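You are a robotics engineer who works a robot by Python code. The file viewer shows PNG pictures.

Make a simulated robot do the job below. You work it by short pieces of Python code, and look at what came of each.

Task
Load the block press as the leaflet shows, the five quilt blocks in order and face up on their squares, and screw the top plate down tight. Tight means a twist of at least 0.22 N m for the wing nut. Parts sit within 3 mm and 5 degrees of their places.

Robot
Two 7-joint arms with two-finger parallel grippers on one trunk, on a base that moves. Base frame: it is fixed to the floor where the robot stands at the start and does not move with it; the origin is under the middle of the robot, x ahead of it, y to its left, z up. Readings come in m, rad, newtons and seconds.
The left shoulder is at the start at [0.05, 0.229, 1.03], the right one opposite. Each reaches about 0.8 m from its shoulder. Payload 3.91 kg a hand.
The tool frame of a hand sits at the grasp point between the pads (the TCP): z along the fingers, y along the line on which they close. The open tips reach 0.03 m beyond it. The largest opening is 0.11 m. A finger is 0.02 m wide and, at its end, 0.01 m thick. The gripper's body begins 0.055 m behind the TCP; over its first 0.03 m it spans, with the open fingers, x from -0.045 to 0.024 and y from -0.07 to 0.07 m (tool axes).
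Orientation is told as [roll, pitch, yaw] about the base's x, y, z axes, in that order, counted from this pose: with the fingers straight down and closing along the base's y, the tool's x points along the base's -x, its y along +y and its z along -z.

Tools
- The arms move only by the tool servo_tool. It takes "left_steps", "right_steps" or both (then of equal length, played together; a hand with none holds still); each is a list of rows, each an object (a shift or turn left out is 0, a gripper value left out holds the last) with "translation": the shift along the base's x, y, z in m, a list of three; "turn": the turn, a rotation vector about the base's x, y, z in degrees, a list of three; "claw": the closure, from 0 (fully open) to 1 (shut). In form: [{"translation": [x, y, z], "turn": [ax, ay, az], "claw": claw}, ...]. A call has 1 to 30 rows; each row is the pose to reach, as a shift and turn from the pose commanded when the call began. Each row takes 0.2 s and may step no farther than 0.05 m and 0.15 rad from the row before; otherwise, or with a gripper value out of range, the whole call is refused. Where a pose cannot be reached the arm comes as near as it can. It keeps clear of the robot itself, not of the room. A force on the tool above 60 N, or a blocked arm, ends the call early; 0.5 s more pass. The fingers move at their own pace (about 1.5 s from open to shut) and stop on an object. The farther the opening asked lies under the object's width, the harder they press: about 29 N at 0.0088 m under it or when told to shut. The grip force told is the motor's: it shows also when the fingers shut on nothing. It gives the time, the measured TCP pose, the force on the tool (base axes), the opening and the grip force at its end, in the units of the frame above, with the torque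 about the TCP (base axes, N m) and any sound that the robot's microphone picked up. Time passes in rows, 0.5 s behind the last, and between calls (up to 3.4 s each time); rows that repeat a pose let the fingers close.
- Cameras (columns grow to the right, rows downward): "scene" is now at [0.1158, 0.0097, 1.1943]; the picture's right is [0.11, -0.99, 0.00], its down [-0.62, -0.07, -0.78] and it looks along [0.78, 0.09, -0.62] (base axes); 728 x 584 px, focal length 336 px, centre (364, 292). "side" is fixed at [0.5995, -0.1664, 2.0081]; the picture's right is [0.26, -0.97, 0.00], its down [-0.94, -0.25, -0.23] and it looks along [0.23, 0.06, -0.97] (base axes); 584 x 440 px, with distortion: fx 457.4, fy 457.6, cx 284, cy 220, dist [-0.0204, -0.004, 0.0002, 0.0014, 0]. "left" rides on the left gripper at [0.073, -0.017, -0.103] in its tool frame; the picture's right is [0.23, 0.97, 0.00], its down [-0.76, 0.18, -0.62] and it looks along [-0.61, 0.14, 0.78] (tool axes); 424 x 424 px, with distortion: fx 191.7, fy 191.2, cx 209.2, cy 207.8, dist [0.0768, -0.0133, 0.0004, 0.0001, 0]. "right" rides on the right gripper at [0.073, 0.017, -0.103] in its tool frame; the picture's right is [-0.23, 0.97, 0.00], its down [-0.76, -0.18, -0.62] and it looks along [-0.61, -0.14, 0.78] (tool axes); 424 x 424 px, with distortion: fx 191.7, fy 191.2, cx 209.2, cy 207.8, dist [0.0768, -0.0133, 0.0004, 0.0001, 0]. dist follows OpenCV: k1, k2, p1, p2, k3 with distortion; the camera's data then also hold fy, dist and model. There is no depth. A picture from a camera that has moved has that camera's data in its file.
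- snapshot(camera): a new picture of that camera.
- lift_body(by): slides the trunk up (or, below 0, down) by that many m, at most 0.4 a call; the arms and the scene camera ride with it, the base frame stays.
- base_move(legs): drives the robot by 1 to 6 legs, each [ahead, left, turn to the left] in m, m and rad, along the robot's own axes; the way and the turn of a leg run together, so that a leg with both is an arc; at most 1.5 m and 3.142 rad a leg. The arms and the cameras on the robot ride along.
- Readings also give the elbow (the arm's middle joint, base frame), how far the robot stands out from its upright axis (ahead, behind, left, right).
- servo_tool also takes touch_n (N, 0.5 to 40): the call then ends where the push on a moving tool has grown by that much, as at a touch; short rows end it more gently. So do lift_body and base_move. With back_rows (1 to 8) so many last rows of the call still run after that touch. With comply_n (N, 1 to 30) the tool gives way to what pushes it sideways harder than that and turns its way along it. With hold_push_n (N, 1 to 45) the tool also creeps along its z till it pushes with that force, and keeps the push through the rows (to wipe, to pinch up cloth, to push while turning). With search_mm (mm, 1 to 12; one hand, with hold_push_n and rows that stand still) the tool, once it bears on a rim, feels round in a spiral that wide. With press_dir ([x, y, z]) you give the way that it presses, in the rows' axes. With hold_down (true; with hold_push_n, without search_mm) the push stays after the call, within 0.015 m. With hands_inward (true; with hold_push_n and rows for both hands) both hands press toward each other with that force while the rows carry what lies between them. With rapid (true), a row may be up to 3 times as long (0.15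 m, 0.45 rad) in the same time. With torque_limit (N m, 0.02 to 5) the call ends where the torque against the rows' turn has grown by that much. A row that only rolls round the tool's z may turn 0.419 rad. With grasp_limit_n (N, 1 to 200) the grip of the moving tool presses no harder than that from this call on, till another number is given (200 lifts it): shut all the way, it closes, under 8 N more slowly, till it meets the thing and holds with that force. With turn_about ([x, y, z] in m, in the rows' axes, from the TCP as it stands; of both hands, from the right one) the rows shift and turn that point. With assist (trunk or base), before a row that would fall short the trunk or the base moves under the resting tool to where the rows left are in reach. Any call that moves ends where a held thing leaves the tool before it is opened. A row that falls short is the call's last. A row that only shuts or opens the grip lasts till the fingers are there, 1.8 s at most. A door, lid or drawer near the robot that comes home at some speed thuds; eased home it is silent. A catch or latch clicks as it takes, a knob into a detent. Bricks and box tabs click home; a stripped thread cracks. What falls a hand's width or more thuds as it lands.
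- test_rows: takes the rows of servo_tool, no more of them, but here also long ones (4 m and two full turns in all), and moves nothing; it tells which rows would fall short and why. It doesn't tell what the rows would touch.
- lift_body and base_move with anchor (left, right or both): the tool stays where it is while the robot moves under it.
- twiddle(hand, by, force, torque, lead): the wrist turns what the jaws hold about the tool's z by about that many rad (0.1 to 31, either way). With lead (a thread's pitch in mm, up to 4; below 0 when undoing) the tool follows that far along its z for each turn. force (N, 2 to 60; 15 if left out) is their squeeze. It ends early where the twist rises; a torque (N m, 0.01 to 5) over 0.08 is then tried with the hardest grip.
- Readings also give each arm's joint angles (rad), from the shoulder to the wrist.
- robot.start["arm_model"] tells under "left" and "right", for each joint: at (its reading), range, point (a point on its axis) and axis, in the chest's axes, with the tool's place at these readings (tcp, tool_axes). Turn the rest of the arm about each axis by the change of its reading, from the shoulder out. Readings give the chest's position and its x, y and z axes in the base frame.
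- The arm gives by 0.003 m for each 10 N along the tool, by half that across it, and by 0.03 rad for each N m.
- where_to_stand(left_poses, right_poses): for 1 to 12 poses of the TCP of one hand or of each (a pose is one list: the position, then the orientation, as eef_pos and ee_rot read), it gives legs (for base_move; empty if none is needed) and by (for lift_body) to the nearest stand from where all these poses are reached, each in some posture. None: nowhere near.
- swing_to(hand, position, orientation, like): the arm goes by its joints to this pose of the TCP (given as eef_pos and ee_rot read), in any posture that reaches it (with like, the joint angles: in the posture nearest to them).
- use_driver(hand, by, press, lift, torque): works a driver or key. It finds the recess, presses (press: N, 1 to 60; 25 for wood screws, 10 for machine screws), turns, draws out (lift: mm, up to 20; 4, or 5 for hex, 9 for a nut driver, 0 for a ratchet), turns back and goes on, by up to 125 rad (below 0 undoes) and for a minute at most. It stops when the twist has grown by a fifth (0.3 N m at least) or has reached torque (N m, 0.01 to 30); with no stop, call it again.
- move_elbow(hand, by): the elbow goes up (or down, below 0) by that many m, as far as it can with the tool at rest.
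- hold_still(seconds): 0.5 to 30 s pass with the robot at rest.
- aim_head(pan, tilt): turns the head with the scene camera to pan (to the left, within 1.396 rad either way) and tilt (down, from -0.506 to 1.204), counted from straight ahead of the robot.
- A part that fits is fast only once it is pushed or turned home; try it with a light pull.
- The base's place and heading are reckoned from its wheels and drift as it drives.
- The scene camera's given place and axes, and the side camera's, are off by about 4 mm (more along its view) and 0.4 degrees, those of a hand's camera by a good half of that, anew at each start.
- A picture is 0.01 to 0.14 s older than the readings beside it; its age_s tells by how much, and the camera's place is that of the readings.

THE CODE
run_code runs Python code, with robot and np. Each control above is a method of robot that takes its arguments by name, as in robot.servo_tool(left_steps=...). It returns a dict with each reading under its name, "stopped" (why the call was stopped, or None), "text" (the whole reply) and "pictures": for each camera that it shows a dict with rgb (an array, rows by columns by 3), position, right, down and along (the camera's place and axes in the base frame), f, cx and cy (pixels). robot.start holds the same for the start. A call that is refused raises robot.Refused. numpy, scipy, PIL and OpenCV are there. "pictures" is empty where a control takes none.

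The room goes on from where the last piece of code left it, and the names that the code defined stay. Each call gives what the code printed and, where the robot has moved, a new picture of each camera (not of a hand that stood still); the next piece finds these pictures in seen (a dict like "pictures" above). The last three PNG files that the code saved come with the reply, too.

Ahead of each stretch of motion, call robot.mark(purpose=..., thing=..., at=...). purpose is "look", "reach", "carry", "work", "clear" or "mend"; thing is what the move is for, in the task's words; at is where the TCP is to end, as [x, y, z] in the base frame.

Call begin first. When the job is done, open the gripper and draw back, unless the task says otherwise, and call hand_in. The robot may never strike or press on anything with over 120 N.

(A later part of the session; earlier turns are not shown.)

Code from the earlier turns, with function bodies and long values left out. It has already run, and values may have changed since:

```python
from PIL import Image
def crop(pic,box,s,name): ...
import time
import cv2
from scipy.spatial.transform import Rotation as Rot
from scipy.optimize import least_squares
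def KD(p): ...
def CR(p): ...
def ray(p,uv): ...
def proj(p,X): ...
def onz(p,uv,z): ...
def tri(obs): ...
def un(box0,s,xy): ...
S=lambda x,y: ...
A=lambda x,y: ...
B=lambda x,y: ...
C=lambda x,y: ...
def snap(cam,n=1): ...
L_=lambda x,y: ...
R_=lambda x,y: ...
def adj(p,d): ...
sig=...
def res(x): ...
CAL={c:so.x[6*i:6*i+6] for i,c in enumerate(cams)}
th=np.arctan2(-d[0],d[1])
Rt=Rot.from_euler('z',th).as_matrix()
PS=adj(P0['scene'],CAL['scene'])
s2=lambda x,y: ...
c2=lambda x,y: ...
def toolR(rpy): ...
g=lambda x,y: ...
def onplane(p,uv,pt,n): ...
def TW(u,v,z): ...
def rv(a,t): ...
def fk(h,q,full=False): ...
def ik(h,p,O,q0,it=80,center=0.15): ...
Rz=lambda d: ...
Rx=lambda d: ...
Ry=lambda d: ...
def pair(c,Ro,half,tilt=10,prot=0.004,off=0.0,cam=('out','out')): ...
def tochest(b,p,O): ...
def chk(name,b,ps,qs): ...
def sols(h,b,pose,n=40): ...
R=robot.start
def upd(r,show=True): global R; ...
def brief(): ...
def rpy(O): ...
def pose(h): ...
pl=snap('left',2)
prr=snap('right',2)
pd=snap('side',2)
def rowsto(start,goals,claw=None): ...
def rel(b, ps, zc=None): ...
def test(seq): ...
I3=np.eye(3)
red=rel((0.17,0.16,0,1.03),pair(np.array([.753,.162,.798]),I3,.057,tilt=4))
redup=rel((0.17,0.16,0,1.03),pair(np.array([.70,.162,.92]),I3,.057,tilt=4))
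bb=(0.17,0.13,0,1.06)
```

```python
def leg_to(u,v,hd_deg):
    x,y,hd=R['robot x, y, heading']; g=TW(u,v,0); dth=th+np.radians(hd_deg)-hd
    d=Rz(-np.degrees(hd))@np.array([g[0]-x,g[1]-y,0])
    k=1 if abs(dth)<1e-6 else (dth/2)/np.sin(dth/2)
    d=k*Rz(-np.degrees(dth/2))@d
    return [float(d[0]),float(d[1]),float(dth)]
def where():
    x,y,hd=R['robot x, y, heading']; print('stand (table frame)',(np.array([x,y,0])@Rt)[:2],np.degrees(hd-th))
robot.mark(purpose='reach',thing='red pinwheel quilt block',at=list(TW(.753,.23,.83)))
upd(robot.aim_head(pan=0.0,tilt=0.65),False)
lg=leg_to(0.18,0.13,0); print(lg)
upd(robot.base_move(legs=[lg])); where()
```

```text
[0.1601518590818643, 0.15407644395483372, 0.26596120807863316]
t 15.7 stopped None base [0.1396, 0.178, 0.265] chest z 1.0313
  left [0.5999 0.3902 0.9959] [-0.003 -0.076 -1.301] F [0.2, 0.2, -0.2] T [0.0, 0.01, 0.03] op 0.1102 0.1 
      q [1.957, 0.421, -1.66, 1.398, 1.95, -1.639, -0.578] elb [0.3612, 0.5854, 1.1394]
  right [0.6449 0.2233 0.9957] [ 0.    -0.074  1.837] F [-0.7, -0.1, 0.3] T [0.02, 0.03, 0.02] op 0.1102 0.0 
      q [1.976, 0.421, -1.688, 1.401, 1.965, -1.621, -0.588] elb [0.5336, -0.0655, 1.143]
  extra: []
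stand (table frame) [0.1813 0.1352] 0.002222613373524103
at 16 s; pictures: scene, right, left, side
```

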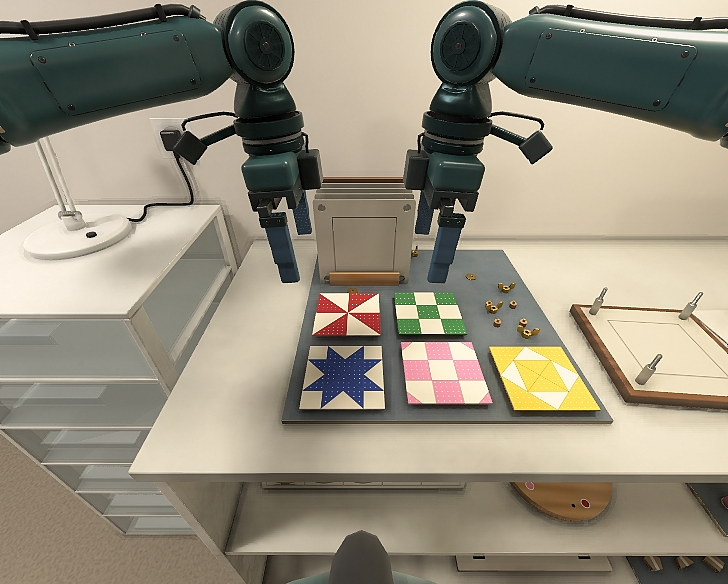

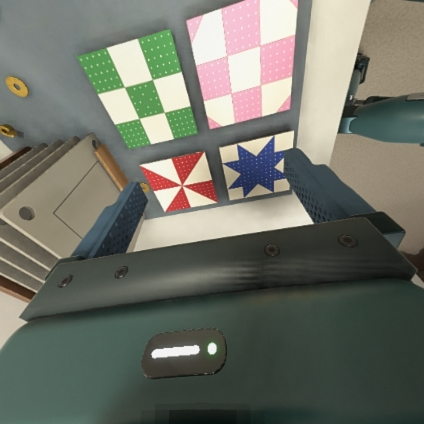

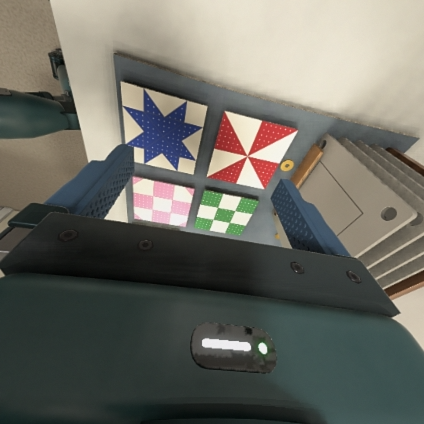

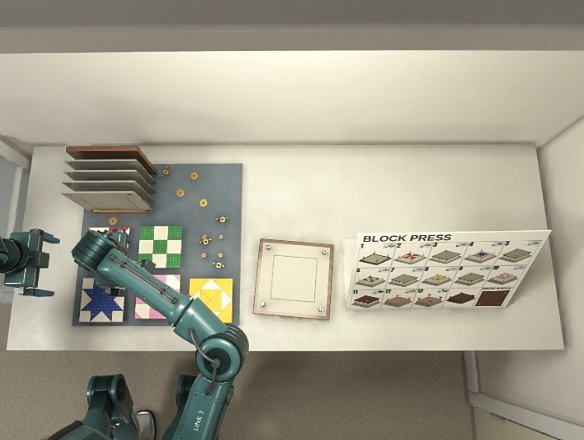

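```python
def rect(p,c,Ro,half,res=0.0005):
    """top view of plane through c; image up = object +x, image left = object +y"""
    n=int(2*half/res); a=half-(np.arange(n)+.5)*res
    X,Y=np.meshgrid(a,a,indexing='ij')
    W=c+np.stack([X,Y,0*X],-1).reshape(-1,3)@Ro.T
    uv=proj(p,W).astype(np.float32); zc=(W-p['position'])@p['along']
    cc=(W-p['position'])@CR(p); bad=(zc<0.01)|(np.hypot(cc[:,0],cc[:,1])>1.75*zc); uv[bad]=-10
    return cv2.remap(p['rgb'],uv[:,0].reshape(n,n),uv[:,1].reshape(n,n),cv2.INTER_CUBIC)
def grid(im,half,res,step=0.01,col=(0,255,255)):
    im=im.copy(); n=im.shape[0]
    for a in np.arange(-np.floor(half/step),np.floor(half/step)+1)*step:
        for b in np.arange(-np.floor(half/step),np.floor(half/step)+1)*step:
            cv2.circle(im,(int(round((half-b)/res-.5)),int(round((half-a)/res-.5))),2 if (abs(a)<1e-9 or abs(b)<1e-9) else 1,col,-1)
    return im
P1={c:snap(c,4) for c in ['scene','left','right']}
ims=[grid(rect(adj(P1[c],CAL[c]),TW(.69,.09,.7986),Rt,.17,.0006),.17,.0006,.02) for c in P1]
Image.fromarray(np.hstack(ims)).save('a.png')
crop(P1['scene'],(300,165,440,300),8,'b.png')
crop(P1['right'],(0,60,240,300),5,'c.png')
```

```text
at 16 s; pictures: a.png, b.png, c.png
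```

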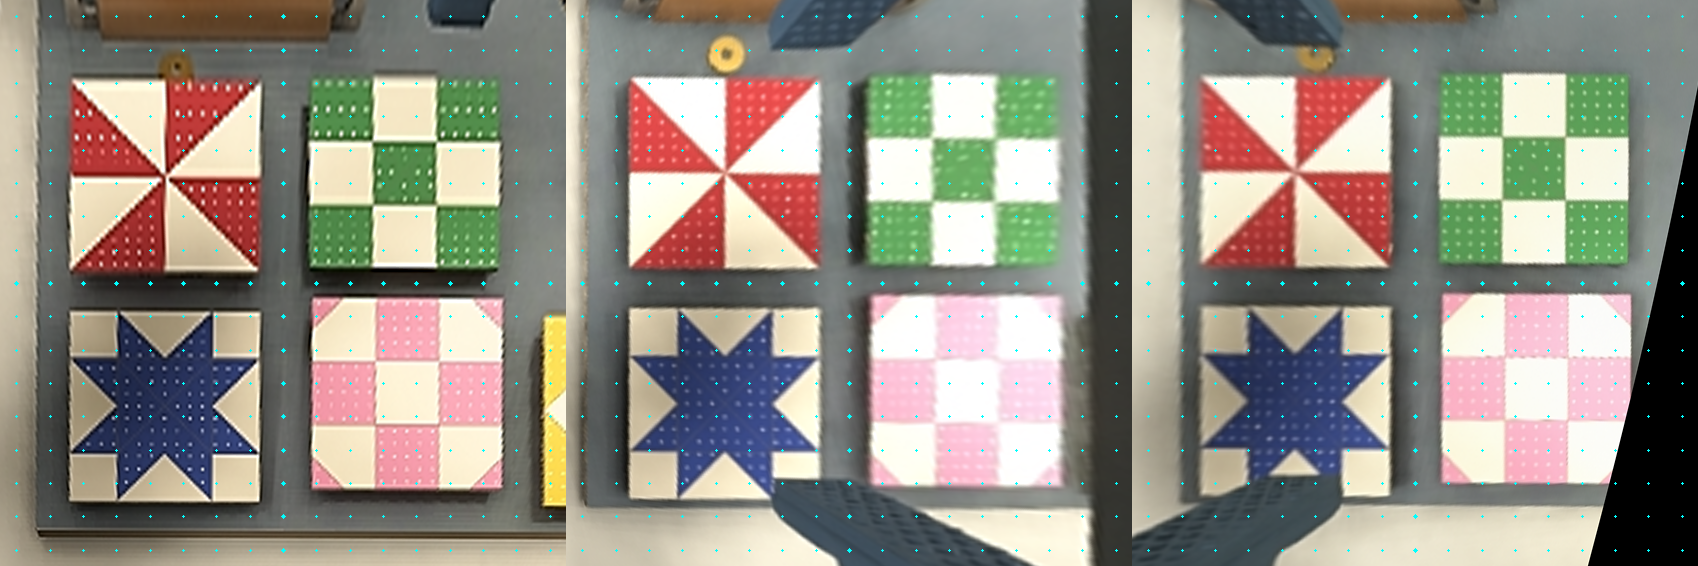

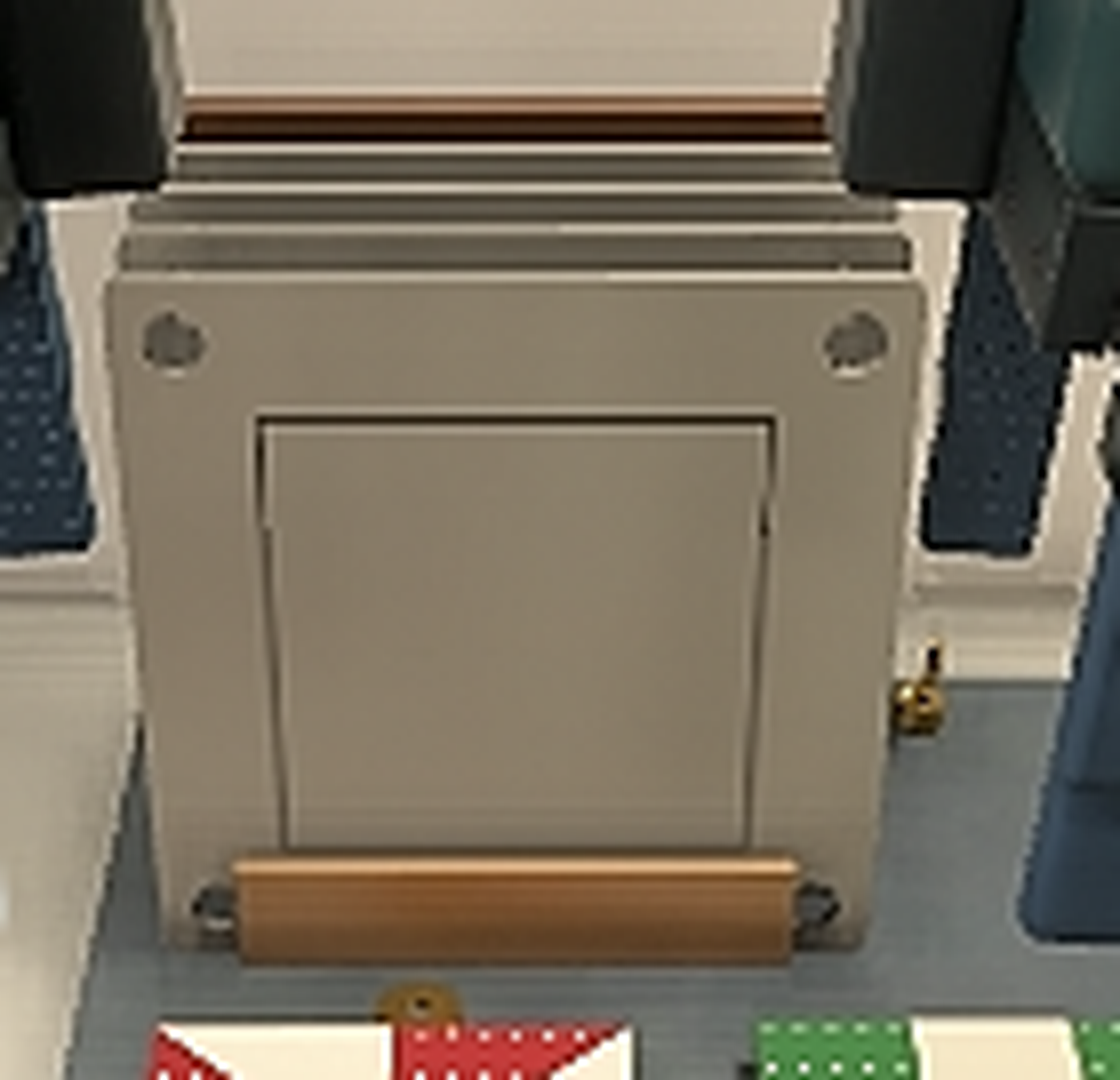

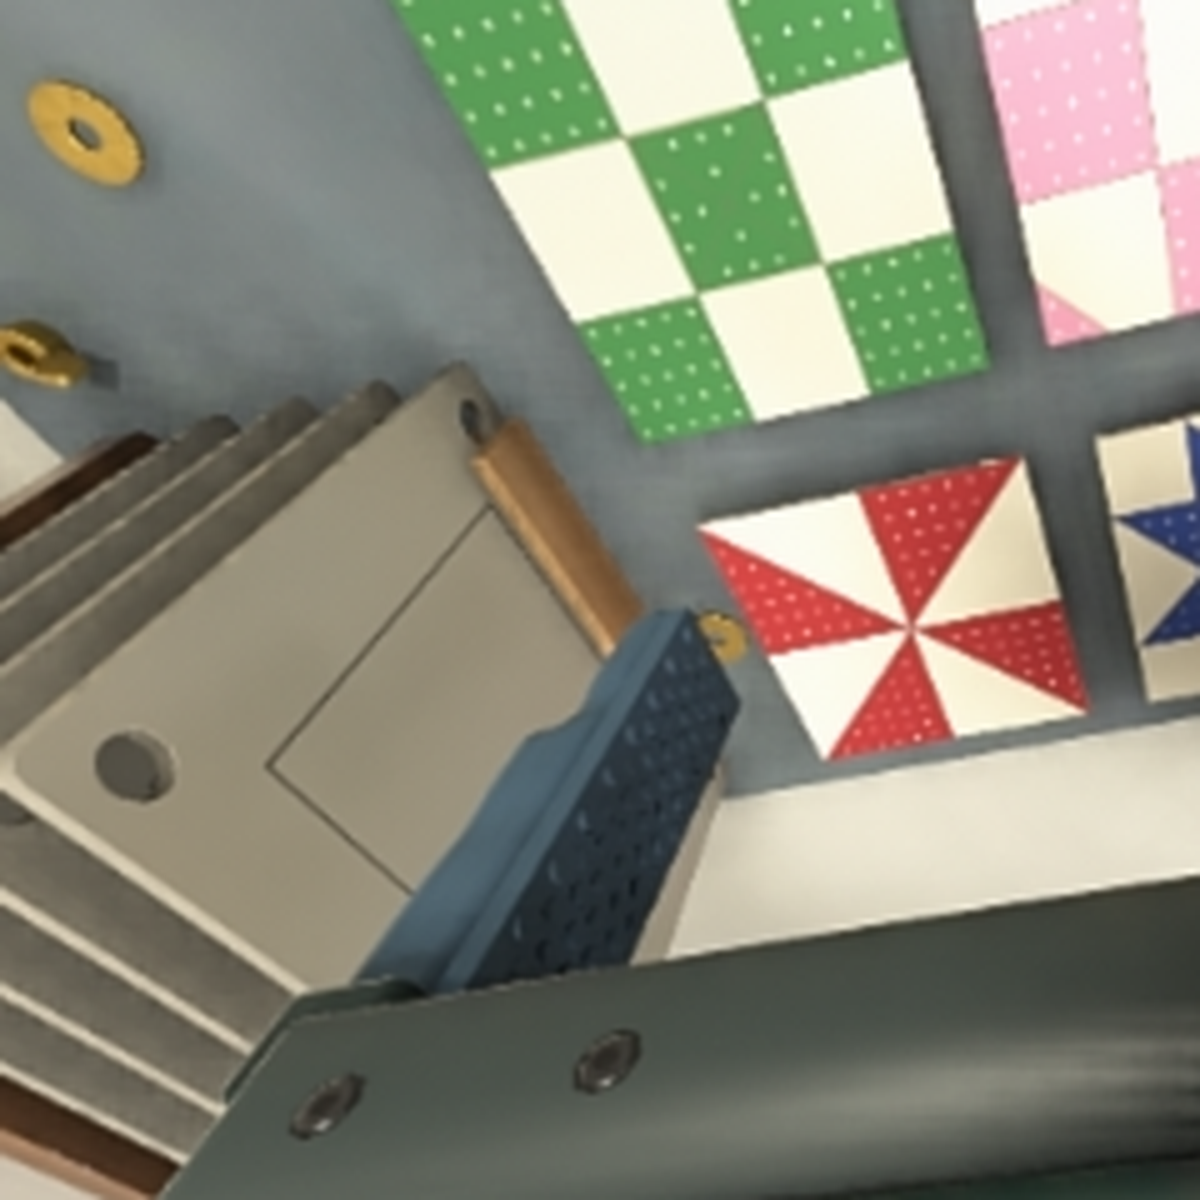

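```python
from scipy.ndimage import map_coordinates, gaussian_filter1d
def shot(cam,n=3):
    p=snap(cam,n); p['cam']=cam; p['hands']={h:(pose(h),R[h+'_opening']) for h in ('left','right')}; return p
def hand_boxes(op):
    b=[((-.046,-.071,-.13),(.025,.071,-.053)),((-.036,-.036,-.26),(.036,.036,-.1))]
    for s in (1,-1):
        for t,z1 in ((.0112,.0312),(.0165,.003)):
            y=sorted([s*(op/2-.0012),s*(op/2+t)]); b.append(((-.0115,y[0],-.056),(.0115,y[1],z1)))
    return b
def visible(p,X):
    ok=np.ones(len(X),bool)
    for h,((t,O),op) in p.get('hands',{}).items():
        o=(p['position']-t)@O; d=(X-p['position'])@O
        for lo,hi in hand_boxes(op):
            with np.errstate(divide='ignore',invalid='ignore'):
                t1=(np.array(lo)-o)/d; t2=(np.array(hi)-o)/d
            tn=np.minimum(t1,t2).max(1); tf=np.maximum(t1,t2).min(1)
            ok&=~((tn<tf)&(tf>0)&(tn<1))
    c=(X-p['position'])@CR(p); ok&=(c[:,2]>0.01)&(np.hypot(c[:,0],c[:,1])<1.7*c[:,2])
    uv=proj(p,X); H,W=p['rgb'].shape[:2]
    return ok&(uv[:,0]>4)&(uv[:,0]<W-5)&(uv[:,1]>4)&(uv[:,1]<H-5)
def seg(a,b,n=8,kind=0,m=0.15):
    a=np.array(list(a)+[0]*(3-len(a)),float);b=np.array(list(b)+[0]*(3-len(b)),float)
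    return [(a+(b-a)*t,(b-a)/np.linalg.norm(b-a),kind) for t in np.linspace(m,1-m,n)]
def circ(c,r,n=16,kind=0):
    c=np.array(list(c)+[0]*(3-len(c)),float)
    return [(c+r*np.array([np.cos(a),np.sin(a),0]),np.array([-np.sin(a),np.cos(a),0]),kind) for a in np.arange(n)*2*np.pi/n]
def four(s):
    return [(Rz(90*k)@x,Rz(90*k)@t,kd) for k in range(4) for x,t,kd in s]
def mk(s): return (np.array([a[0] for a in s]),np.array([a[1] for a in s]),np.array([a[2] for a in s]))
H_=0.05715
nine=four(seg((H_/3,-H_),(H_/3,-H_/3),5)+seg((H_/3,-H_/3),(H_/3,H_/3),5)+seg((H_/3,H_/3),(H_/3,H_),5))
MOD={'red':mk(four(seg((.008,0),(H_,0),9,m=.1)+seg((.008,.008),(H_,H_),9,m=.12))),'green':mk(nine),'pink':mk(nine),
 'blue':mk(four(seg((H_/2,H_/2),(H_,H_/2),4,m=.22)+seg((H_/2,-H_/2),(H_,-H_/2),4,m=.22)+seg((H_/2,0),(H_,H_/2),5,m=.22)+seg((H_/2,0),(H_,-H_/2),5,m=.22))),
 'yellow':mk(four(seg((H_/2,-H_/2),(H_/2,H_/2),6,m=.22)+seg((H_/2,H_/2),(H_,0),5,m=.22)+seg((H_/2,-H_/2),(H_,0),5,m=.22)))}
def detect(p,X,Tn,kind,w,thr=6):
    ok=visible(p,X); idx=np.nonzero(ok)[0]
    if len(idx)==0: return idx,np.zeros((0,2)),np.zeros((0,2))
    uv=proj(p,X[idx]); t=proj(p,X[idx]+Tn[idx]*1e-4)-uv; t/=np.linalg.norm(t,axis=1)[:,None]; nn=np.c_[-t[:,1],t[:,0]]
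    s=np.arange(-w-3,w+3.01,0.25); im=p['rgb'].astype(float); prof=0
    for k in (-1,0,1):
        Q=uv[:,None]+nn[:,None]*s[None,:,None]+k*t[:,None]*0.8
        prof=prof+np.stack([map_coordinates(im[...,c],[Q[...,1],Q[...,0]],order=1,mode='nearest') for c in range(3)],-1)/3
    g1=np.linalg.norm(gaussian_filter1d(prof,2.5,axis=1,order=1),axis=2)*4
    g2=gaussian_filter1d(prof.mean(2),3.2,axis=1,order=2)*16*3
    f=np.where(kind[idx,None]==1,g2,g1); f2=f*np.exp(-.5*(s/(1.5*w))**2); f2[:,np.abs(s)>w]=-1
    j=f2.argmax(1); r=np.arange(len(j)); a,b,c=f[r,j-1],f[r,j],f[r,j+1]
    good=(b>thr)&(b>=a-0.02*b)&(b>=c-.02*b)&(np.abs(s[j])<w-.1)
    off=s[j]+0.25*np.clip(0.5*(a-c)/np.minimum(a-2*b+c,-1e-6),-1,1)
    return idx[good],(uv+nn*off[:,None])[good],nn[good]
def fit(pics,objs,ws=(5,3,2,1.5),cal=False,picsig=(0.0003,0.0015),verbose=True):
    """objs: name->dict(model,c,R,sig(6),cams optional). Returns refined copies"""
    names=list(objs); no=len(names); cs=sorted({p['cam'] for p in pics}) if cal else []
    x=np.zeros(6*(no+len(pics)+len(cs)))
    def ob(x,i):
        o=objs[names[i]]; d=x[6*i:6*i+6]; return o['c']+o['R']@d[:3],o['R']@Rot.from_rotvec(d[3:]).as_matrix()
    def pc(x,j):
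        d=CAL[pics[j]['cam']]+x[6*(no+j):6*(no+j)+6]
        if cal: k=no+len(pics)+cs.index(pics[j]['cam']); d=d+x[6*k:6*k+6]
        return adj(pics[j],d)
    sg=np.concatenate([objs[n]['sig'] for n in names]+[[picsig[0]]*3+[picsig[1]]*3]*len(pics)+[sig[c] for c in cs])
    x0=np.r_[np.zeros(6*(no+len(pics))),np.concatenate([-CAL[c] for c in cs]) if cs else []]
    for w in ws:
        M=[]
        for j in range(len(pics)):
            q=pc(x,j)
            for i,n in enumerate(names):
                o=objs[n]
                if 'cams' in o and q['cam'] not in o['cams']: continue
                c,Ro=ob(x,i); X,Tn,kd=o['model']
                idx,uv,nn=detect(q,c+X@Ro.T,Tn@Ro.T,kd,w)
                if 'mask' in o and len(idx):
                    k=o['mask'](q,(c+X@Ro.T)[idx]); idx,uv,nn=idx[k],uv[k],nn[k]
                if len(idx)>2: M.append((j,i,X[idx],uv,nn))
        def rs(x,raw=False):
            qs=[pc(x,j) for j in range(len(pics))]; os_=[ob(x,i) for i in range(no)]; r=[]
            for j,i,X,uv,nn in M: r.append(((proj(qs[j],os_[i][0]+X@os_[i][1].T)-uv)*nn).sum(1))
            if raw: return r
            r=np.concatenate(r); s_=0.25*w
            r=np.sign(r)*s_*np.sqrt(np.log1p((r/s_)**2))
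            return np.r_[r/0.5,(x-x0)/sg]
        x=least_squares(rs,x,x_scale=np.minimum(sg,0.01),max_nfev=12).x
    if verbose: print('  fit:',' '.join(f"{pics[j]['cam'][0]}/{names[i]}:{len(r)}@{np.median(np.abs(r)):.2f}" for (j,i,*_),r in zip(M,rs(x,True))))
    out={n:dict(objs[n],c=ob(x,i)[0],R=ob(x,i)[1]) for i,n in enumerate(names)}
    newcal={c:CAL[c]+x[6*(no+len(pics)+k):6*(no+len(pics)+k)+6] for k,c in enumerate(cs)}
    return out,newcal,[pc(x,j) for j in range(len(pics))]
def show(o,n=''):
    print(n,'c(table)',o['c']@Rt,'rpy(table,deg)',np.round(Rot.from_matrix(Rt.T@o['R']).as_euler('xyz',degrees=True),2))
FLAT=[.02,.02,.01,.002,.002,.1]
BL={'red':(.753,.162),'blue':(.615,.162),'green':(.755,.018),'pink':(.623,.017),'yellow':(.613,-.1225)}
ob0={n:dict(model=MOD[n],c=TW(*BL[n],.7986),R=Rt,sig=FLAT) for n in BL}
P1={c:shot(c,3) for c in ['scene','left','right']}
t0=time.time(); o1,nc,qs=fit(list(P1.values()),ob0,cal=True); print(time.time()-t0)
for n in o1: show(o1[n],n)
print(nc)
```

```text
fit: s/red:72@0.14 s/blue:72@0.06 s/green:60@0.06 s/pink:60@0.24 s/yellow:64@0.15 l/red:72@0.06 l/blue:69@0.04 l/green:60@0.10 l/pink:60@0.16 r/red:72@0.04 r/blue:59@0.06 r/green:60@0.09 r/pink:58@0.31
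4.852121829986572
red c(table) [0.7558 0.1634 0.7988] rpy(table,deg) [ 0.01  0.02 -0.26]
blue c(table) [0.6178 0.1636 0.7992] rpy(table,deg) [-0.   -0.   -0.23]
green c(table) [0.7579 0.0198 0.7986] rpy(table,deg) [ 0.01  0.02 -0.25]
pink c(table) [0.6254 0.0184 0.7993] rpy(table,deg) [ 0.   -0.   -0.19]
yellow c(table) [ 0.6189 -0.1238  0.7945] rpy(table,deg) [ 0.    0.01 -0.23]
{'left': array([ 0.0002,  0.0013, -0.001 , -0.004 , -0.0002,  0.0012]), 'right': array([ 0.0005,  0.0004,  0.0001, -0.0013,  0.0004, -0.0014]), 'scene': array([-0.0001,  0.0039,  0.0055, -0.0031, -0.001 ,  0.0012])}
at 16 s; pictures: none, as the robot has not moved
```

```python
CAL.update(nc)
def overlay(p,lines,box,s,name=None,col=(255,0,255),dots=()):
    im=Image.fromarray(p['rgb']).crop(box); im=np.array(im.resize((int(im.width*s),int(im.height*s)),Image.BICUBIC))
    for L in lines:
        L=np.array(L); Q=np.concatenate([np.linspace(L[i],L[i+1],6) for i in range(len(L)-1)])
        uv=(proj(p,Q)+.5-box[:2])*s-.5
        cv2.polylines(im,[np.round(uv*16).astype(np.int32)],False,col,1,cv2.LINE_AA,4)
    for X in dots:
        uv=(proj(p,np.array(X))+.5-box[:2])*s-.5; cv2.circle(im,(int(round(uv[0])),int(round(uv[1]))),3,(0,255,0),-1)
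    if name: Image.fromarray(im).save(name)
    return im
def fingerlines(p,h=None):
    (t,O),op=p['hands'][h or p['cam']]; L=[]
    for s in (1,-1):
        y=s*op/2
        L.append([t+O@np.array(a) for a in [(-.01,y,-.04),(-.01,y,.03),(.01,y,.03),(.01,y,-.04)]])
        L.append([t+O@np.array(a) for a in [(.01,y,.03),(.01,y+s*.01,.03),(.01,y+s*.01,0)]])
    return L
for c,nm in (('left','a.png'),('right','b.png')):
    q=adj(P1[c],CAL[c]); overlay(q,fingerlines(q),(60,130,370,250),5,nm)
```

```text
at 16 s; pictures: a.png, b.png
```

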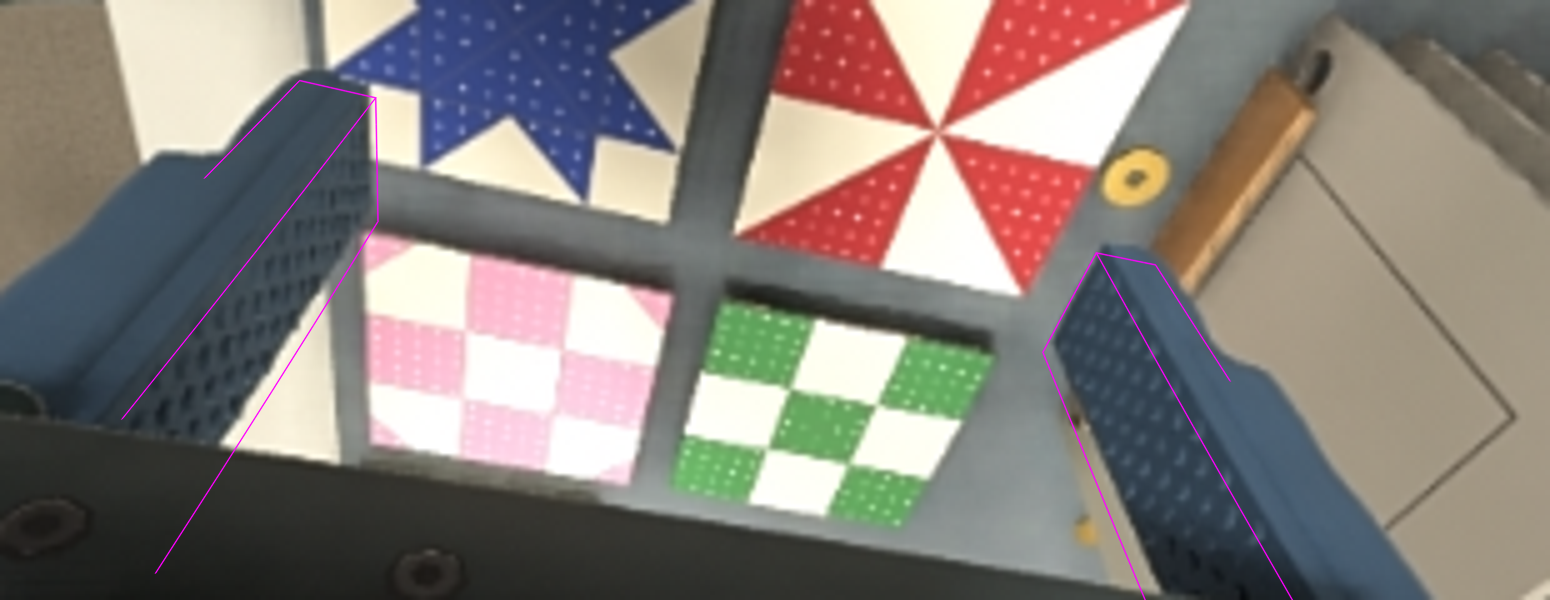

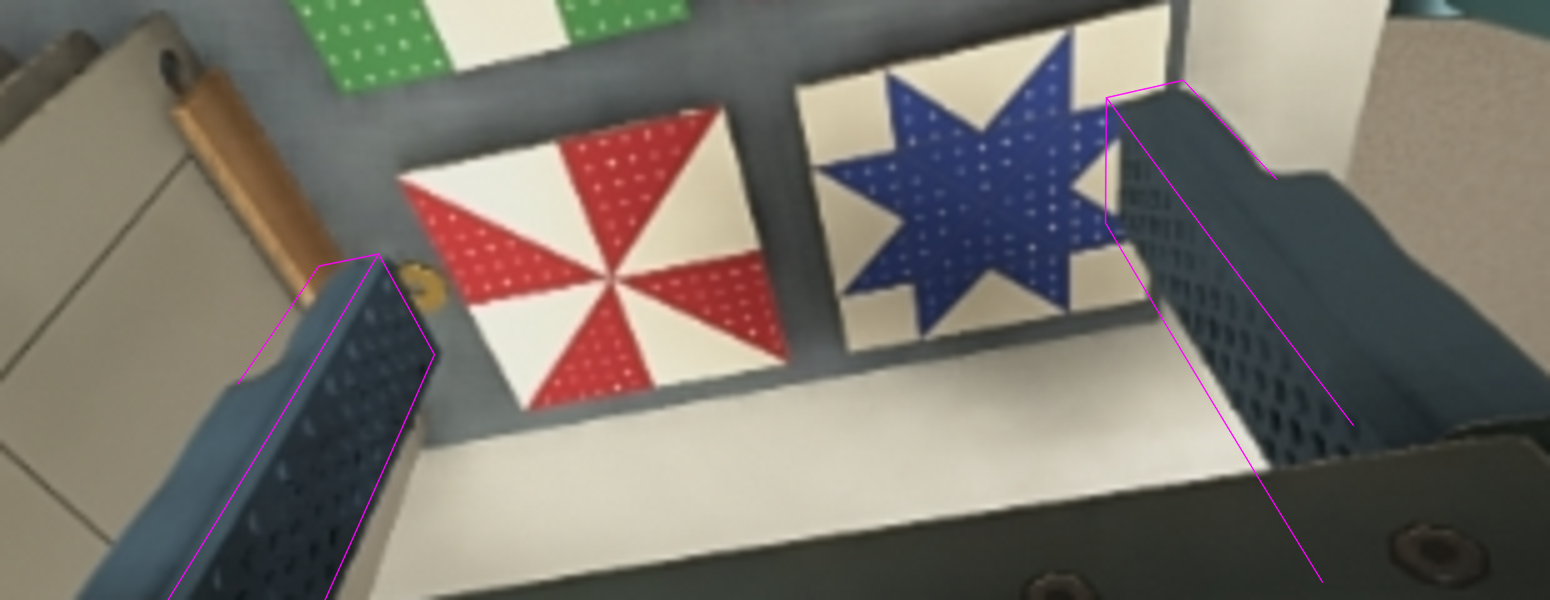

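```python
U=lambda x,y: un((60,130),5,(x,y))
fp={'left':[((.01,-1),U(368,88)),((-.01,-1),U(372,215)),((.01,1),U(1103,245)),((-.01,1),U(1050,343))],
    'right':[((.01,-1),U(385,255)),((-.01,-1),U(441,355)),((.01,1),U(1117,100)),((-.01,1),U(1121,222))]}
for h in fp:
    (t,O),op=P1[h]['hands'][h]; X=np.array([t+O@np.array([a,s*op/2,.03]) for (a,s),_ in fp[h]]); uv=np.array([u for _,u in fp[h]])
    print(h,'cam in tool',(P1[h]['position']-t)@O, (CR(P1[h]).T@O).round(3).tolist())
    f=lambda d: np.r_[(proj(adj(P1[h],d),X)-uv).ravel()/0.5,(d-np.r_[0,0,0,CAL[h][3:]])/np.array([.0022,.0022,.003,.002,.002,.002])]
    s=least_squares(f,CAL[h],x_scale=.002); print(h,s.x,s.fun[:8]*.5); CAL[h]=s.x
o1,_,qs=fit(list(P1.values()),o1)
for n in o1: show(o1[n],n)
for c in ['left','right','scene']:
    o,_,_=fit([P1[c]],{'red':o1['red']}); show(o['red'],c)
```

```text
left cam in tool [ 0.0743 -0.0164 -0.1014] [[0.228, 0.974, 0.001], [-0.762, 0.179, -0.622], [-0.606, 0.141, 0.783]]
left [ 0.0001  0.002   0.0015 -0.0045 -0.0005  0.0026] [ 0.1757 -0.2346  0.0127 -0.2632  0.071  -0.0343 -0.2956  0.7057]
right cam in tool [ 0.0727  0.0186 -0.1012] [[-0.229, 0.973, 0.002], [-0.762, -0.178, -0.623], [-0.606, -0.144, 0.782]]
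right [-0.0009  0.0001  0.001  -0.0014  0.0003 -0.0016] [ 0.1122 -0.0024  0.0296  0.2078  0.4923 -0.4821 -0.7132  0.3536]
  fit: s/red:72@0.11 s/blue:72@0.09 s/green:60@0.08 s/pink:60@0.20 s/yellow:64@0.13 l/red:72@0.05 l/blue:70@0.07 l/green:60@0.11 l/pink:58@0.16 r/red:72@0.05 r/blue:61@0.07 r/green:60@0.11 r/pink:58@0.30
red c(table) [0.7563 0.1623 0.7982] rpy(table,deg) [ 0.01  0.03 -0.3 ]
blue c(table) [0.6185 0.1626 0.7984] rpy(table,deg) [-0.   -0.02 -0.29]
green c(table) [0.7583 0.019  0.7981] rpy(table,deg) [ 0.01  0.04 -0.25]
pink c(table) [0.6261 0.0176 0.7984] rpy(table,deg) [ 0.   -0.01 -0.24]
yellow c(table) [ 0.6189 -0.1246  0.7944] rpy(table,deg) [ 0.    0.01 -0.27]
  fit: l/red:72@0.04
left c(table) [0.756  0.1615 0.7983] rpy(table,deg) [ 0.02  0.03 -0.28]
  fit: r/red:72@0.04
right c(table) [0.7572 0.1631 0.7984] rpy(table,deg) [ 0.01  0.03 -0.29]
  fit: s/red:72@0.11
scene c(table) [0.7565 0.1634 0.7983] rpy(table,deg) [ 0.02  0.04 -0.3 ]
at 16 s; pictures: none, as the robot has not moved
```

```python
from scipy.spatial.transform import Slerp
from scipy.interpolate import CubicSpline, PchipInterpolator
def ease(t): return t*t*(3-2*t)
def path(start,goals,v=0.03,w=0.11,n=None,nmin=3):
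    """start/goals: dict hand->(p,O); smooth rows through the waypoints"""
    hs=list(goals[-1]); K=[start]+goals
    d=[max(max(np.linalg.norm(b[h][0]-a[h][0])/v,np.linalg.norm(Rot.from_matrix(b[h][1]@a[h][1].T).as_rotvec())/w) for h in hs)+1e-3 for a,b in zip(K,K[1:])]
    s=np.r_[0,np.cumsum(d)]; N=n or int(min(30,max(nmin,np.ceil(s[-1]*1.25))))
    t=np.arange(1,N+1)/N; t=(0.5*t+0.5*ease(t))*s[-1]; t[-1]=s[-1]
    out={}
    for h in hs:
        Pp=PchipInterpolator(s,np.array([k[h][0] for k in K]))(t); Os=Slerp(s,Rot.from_matrix([k[h][1] for k in K]))(t).as_matrix()
        out[h]=list(zip(Pp,Os))
    return out
def go(goals,op=None,v=0.03,w=0.11,n=None,hold=0,quiet=False,**kw):
    hs=list(goals[-1]); st={h:pose(h) for h in hs}; pa=path(st,goals,v,w,n); a={}
    for h in hs:
        o=op.get(h) if isinstance(op,dict) else op
        a[h+'_steps']=rowsto(st[h],pa[h]+[pa[h][-1]]*hold,None if o is None else float(np.clip(1-o/0.11,0,1)))
    r=upd(robot.servo_tool(**a,**kw),not quiet)
    for h in hs:
        p,O=pose(h); print('   miss',h,((p-goals[-1][h][0])@Rt*1000).round(1),np.degrees(Rot.from_matrix(O@goals[-1][h][1].T).as_rotvec()@Rt).round(2))
    return r
def flatR(Ro):
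    return Rz(np.degrees(np.arctan2(Ro[1,0],Ro[0,0])))
ZU=np.array([0,0,1.])
red=o1['red']; Rr_=flatR(red['R'])
g_=pair(red['c']+ZU*0.025,Rr_,H_+0.004,tilt=4,prot=0.006)
robot.mark(purpose='reach',thing='red pinwheel quilt block',at=list(g_['left'][0]-ZU*.025))
go([pair(red['c']+ZU*0.08+Rt@[-.01,0,0],Rr_,H_+0.006,tilt=4,prot=0.006),g_],op=0.07)
P2={c:shot(c,2) for c in ['scene','left','right']}
o2,_,qs=fit(list(P2.values()),{'red':red}); show(o2['red'])
for c in ['left','right','scene']:
    o,_,_=fit([P2[c]],{'red':red}); show(o['red'],c)
```

```text
t 17.9 stopped None base [0.1399, 0.1784, 0.265] chest z 1.0306
  left [0.6696 0.4262 0.8458] [ 0.    -0.066 -1.314] F [0.4, 0.1, 0.6] T [0.02, 0.01, 0.0] op 0.0703 0.0 
      q [1.676, 0.328, -1.751, 1.121, 1.772, -1.436, -0.805] elb [0.3969, 0.5674, 1.0596]
  right [0.7057 0.2849 0.8453] [ 0.003 -0.071  1.829] F [1.0, -0.3, 0.4] T [0.03, 0.0, 0.06] op 0.0701 0.1 
      q [1.677, 0.175, -1.772, 1.018, 1.808, -1.422, -0.747] elb [0.557, 0.02, 1.0598]
  extra: []
   miss left [ 1.1  0.9 -0.6] [ 0.22 -0.   -0.17]
   miss right [-0.3  0.7 -1.1] [ 0.07  0.17 -0.08]
  fit: s/red:72@0.13 l/red:29@0.08 r/red:38@0.06
 c(table) [0.7562 0.1612 0.7992] rpy(table,deg) [ 0.03  0.01 -0.26]
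  fit: l/red:21@0.03
left c(table) [0.7555 0.1602 0.7987] rpy(table,deg) [ 0.01  0.02 -0.65]
  fit: r/red:38@0.05
right c(table) [0.7568 0.1619 0.7981] rpy(table,deg) [ 0.01  0.03 -0.16]
  fit: s/red:72@0.12
scene c(table) [0.7566 0.1634 0.7983] rpy(table,deg) [ 0.02  0.03 -0.3 ]
at 18 s; pictures: scene, right, left, side
```

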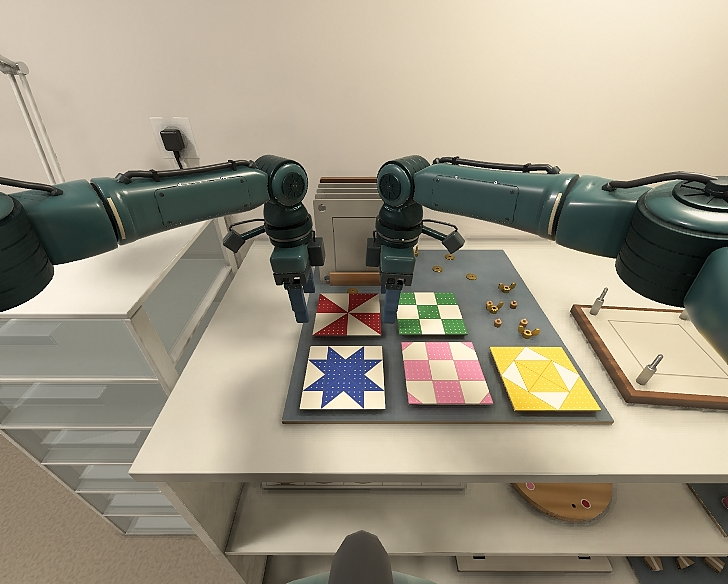

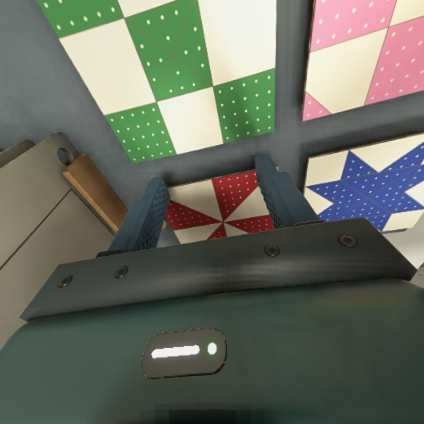

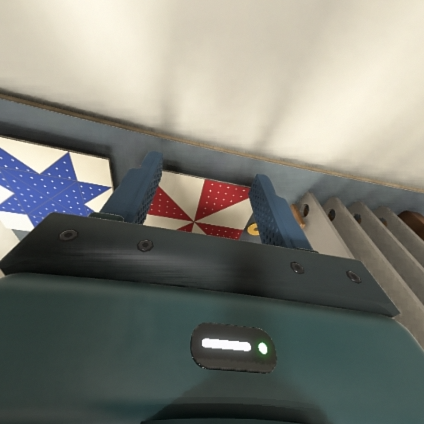

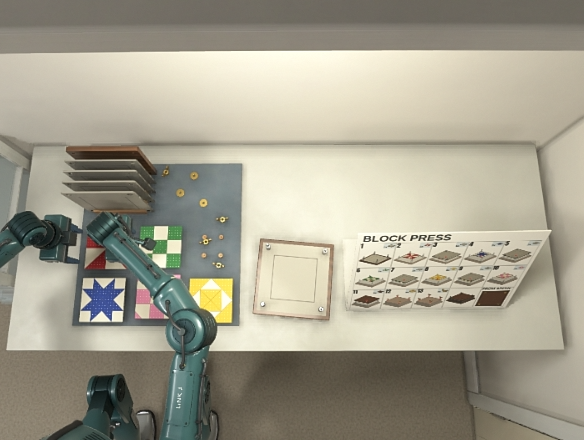

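```python
red=dict(o2['red']); red['c'][2]=0.7983
go([pair(red['c'],Rr_,H_+0.003,tilt=4,prot=0.006)],v=0.008,touch_n=5)
P3={c:shot(c,2) for c in ['left','right']}
crop(P3['left'],(100,120,310,250),6,'a.png');crop(P3['right'],(110,120,320,250),6,'b.png')
```

```text
t 19.3 stopped None base [0.1399, 0.1784, 0.265] chest z 1.034
  left [0.6678 0.4249 0.8216] [-0.002 -0.076 -1.313] F [0.5, -0.2, 0.8] T [-0.02, 0.0, 0.01] op 0.0703 0.0 
      q [1.627, 0.326, -1.756, 1.121, 1.747, -1.393, -0.803] elb [0.3938, 0.5676, 1.0486]
  right [0.7058 0.2847 0.822 ] [-0.004 -0.072  1.828] F [0.1, 0.8, 1.6] T [0.02, 0.0, -0.05] op 0.0701 0.2 
      q [1.646, 0.173, -1.805, 1.023, 1.796, -1.367, -0.745] elb [0.5556, 0.0157, 1.0483]
  extra: []
   miss left [-0.8  2.2  0.1] [-0.35  0.12 -0.12]
   miss right [-0.1  0.6  0.5] [ 0.12 -0.23 -0.16]
at 19 s; pictures: scene, right, left, side, a.png, b.png
```

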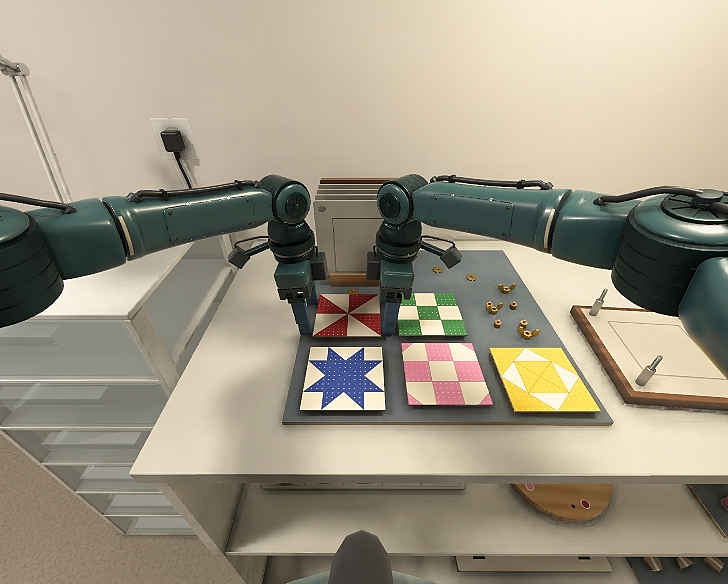

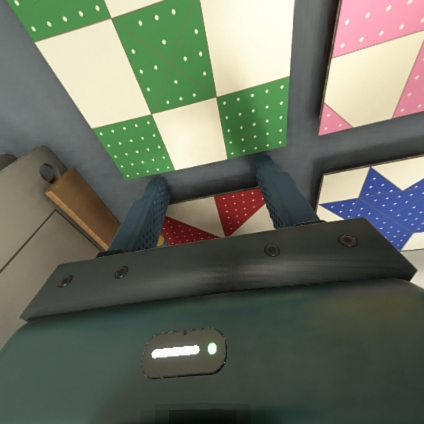

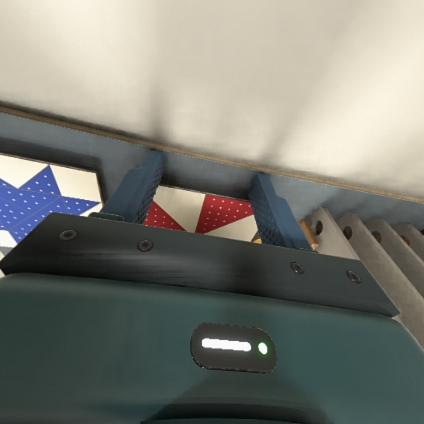

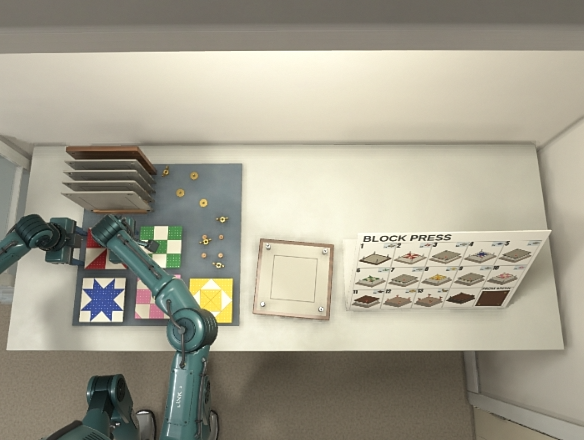

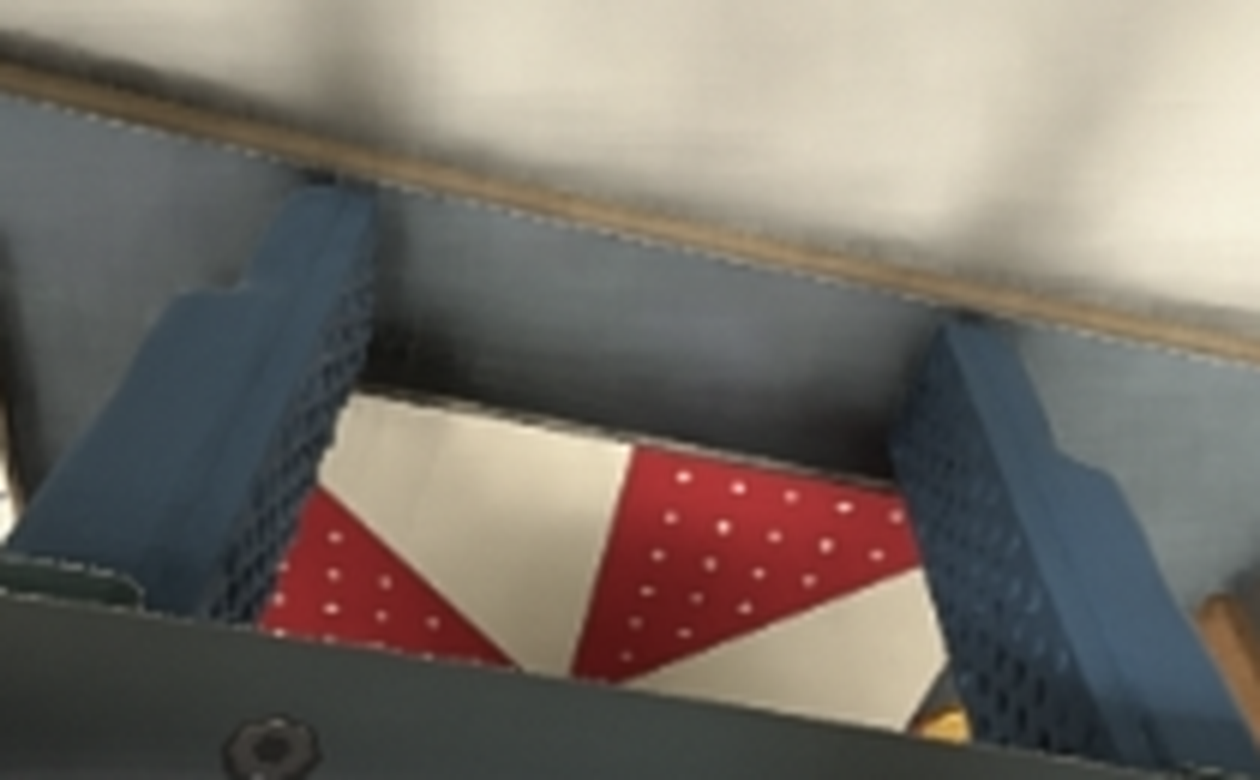

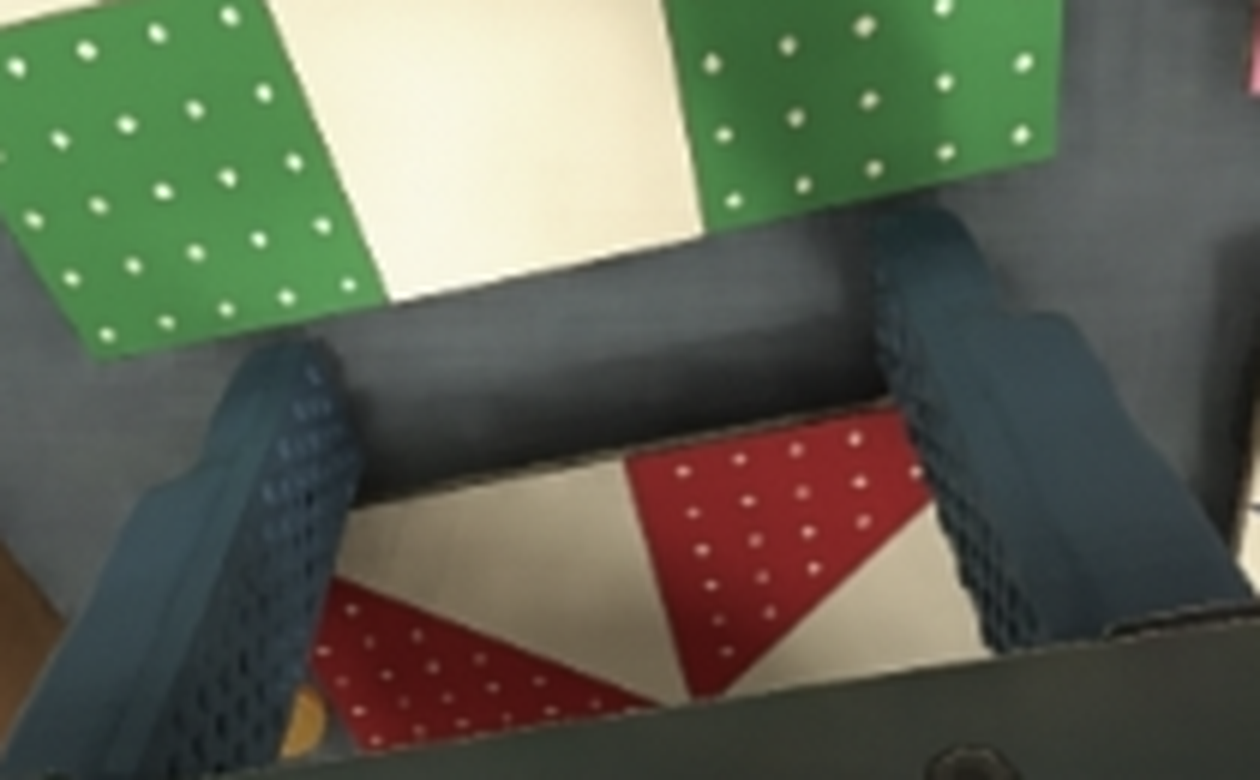

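```python
robot.mark(purpose='carry',thing='red pinwheel quilt block',at=list(TW(.74,-.345,.83)))
still=lambda n:[{'translation':[0,0,0]} for _ in range(n)]
r=upd(robot.servo_tool(left_steps=still(5),right_steps=still(5),hands_inward=True,hold_push_n=8))
print(r['text'])
def tips(h):
    t,O=pose(h); return t+O@np.array([-.01,0,.03])
print(tips('left')@Rt,tips('right')@Rt,np.linalg.norm(tips('left')-tips('right')))
```

```text
t 20.5 stopped None base [0.1399, 0.1784, 0.265] chest z 1.034
  left [0.6713 0.4195 0.821 ] [ 0.001 -0.063 -1.31 ] F [-2.5, 7.8, 1.4] T [0.19, 0.07, -0.06] op 0.0703 0.0 
      q [1.627, 0.307, -1.756, 1.107, 1.738, -1.401, -0.794] elb [0.4035, 0.5606, 1.0462]
  right [0.7058 0.2885 0.8222] [-0.007 -0.06   1.829] F [2.0, -8.4, 1.0] T [-0.14, -0.06, 0.08] op 0.0701 0.1 
      q [1.644, 0.155, -1.805, 1.002, 1.791, -1.375, -0.745] elb [0.5531, 0.0242, 1.0509]
  extra: []
clock: 20.5
left_eef_pos: [0.6713, 0.4195, 0.821]
left_ee_rot: [0.001, -0.063, -1.31]
left_wrist_force: [-2.5, 7.8, 1.4]
left_mean force: [-1.05, 5.43, 0.86]
left_wrist_torque: [0.19, 0.07, -0.06]
left_opening: 0.0703
left_grasp_force: 0.0
left_joint angles: [1.627, 0.307, -1.756, 1.107, 1.738, -1.401, -0.794]
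left_elbow: [0.4035, 0.5606, 1.0462]
right_eef_pos: [0.7058, 0.2885, 0.8222]
right_ee_rot: [-0.007, -0.06, 1.829]
right_wrist_force: [2.0, -8.4, 1.0]
right_mean force: [1.27, -5.5, 0.26]
right_wrist_torque: [-0.14, -0.06, 0.08]
right_opening: 0.0701
right_grasp_force: 0.1
right_joint angles: [1.644, 0.155, -1.805, 1.002, 1.791, -1.375, -0.745]
right_elbow: [0.5531, 0.0242, 1.0509]
left joints allow a turn about the tool's z of: [2.094, -3.84]
right joints allow a turn about the tool's z of: [3.84, -2.269]
trunk travel left (down, up): [-0.251, 0.252]
robot x, y, heading: [0.1399, 0.1784, 0.265]
stands out: [0.632, 0.295, 0.373, 0.328]
chest position: [0.1391, 0.1779, 1.034]
chest axes: [[0.9653, 0.2613, 0.0001], [-0.2613, 0.9653, -0.0001], [-0.0001, 0.0001, 1.0]]
head pan, tilt: [-0.002, 0.648]
[0.7577 0.2172 0.7917] [0.757  0.1054 0.7929] 0.11182316375848923
at 21 s; pictures: scene, right, left, side
```

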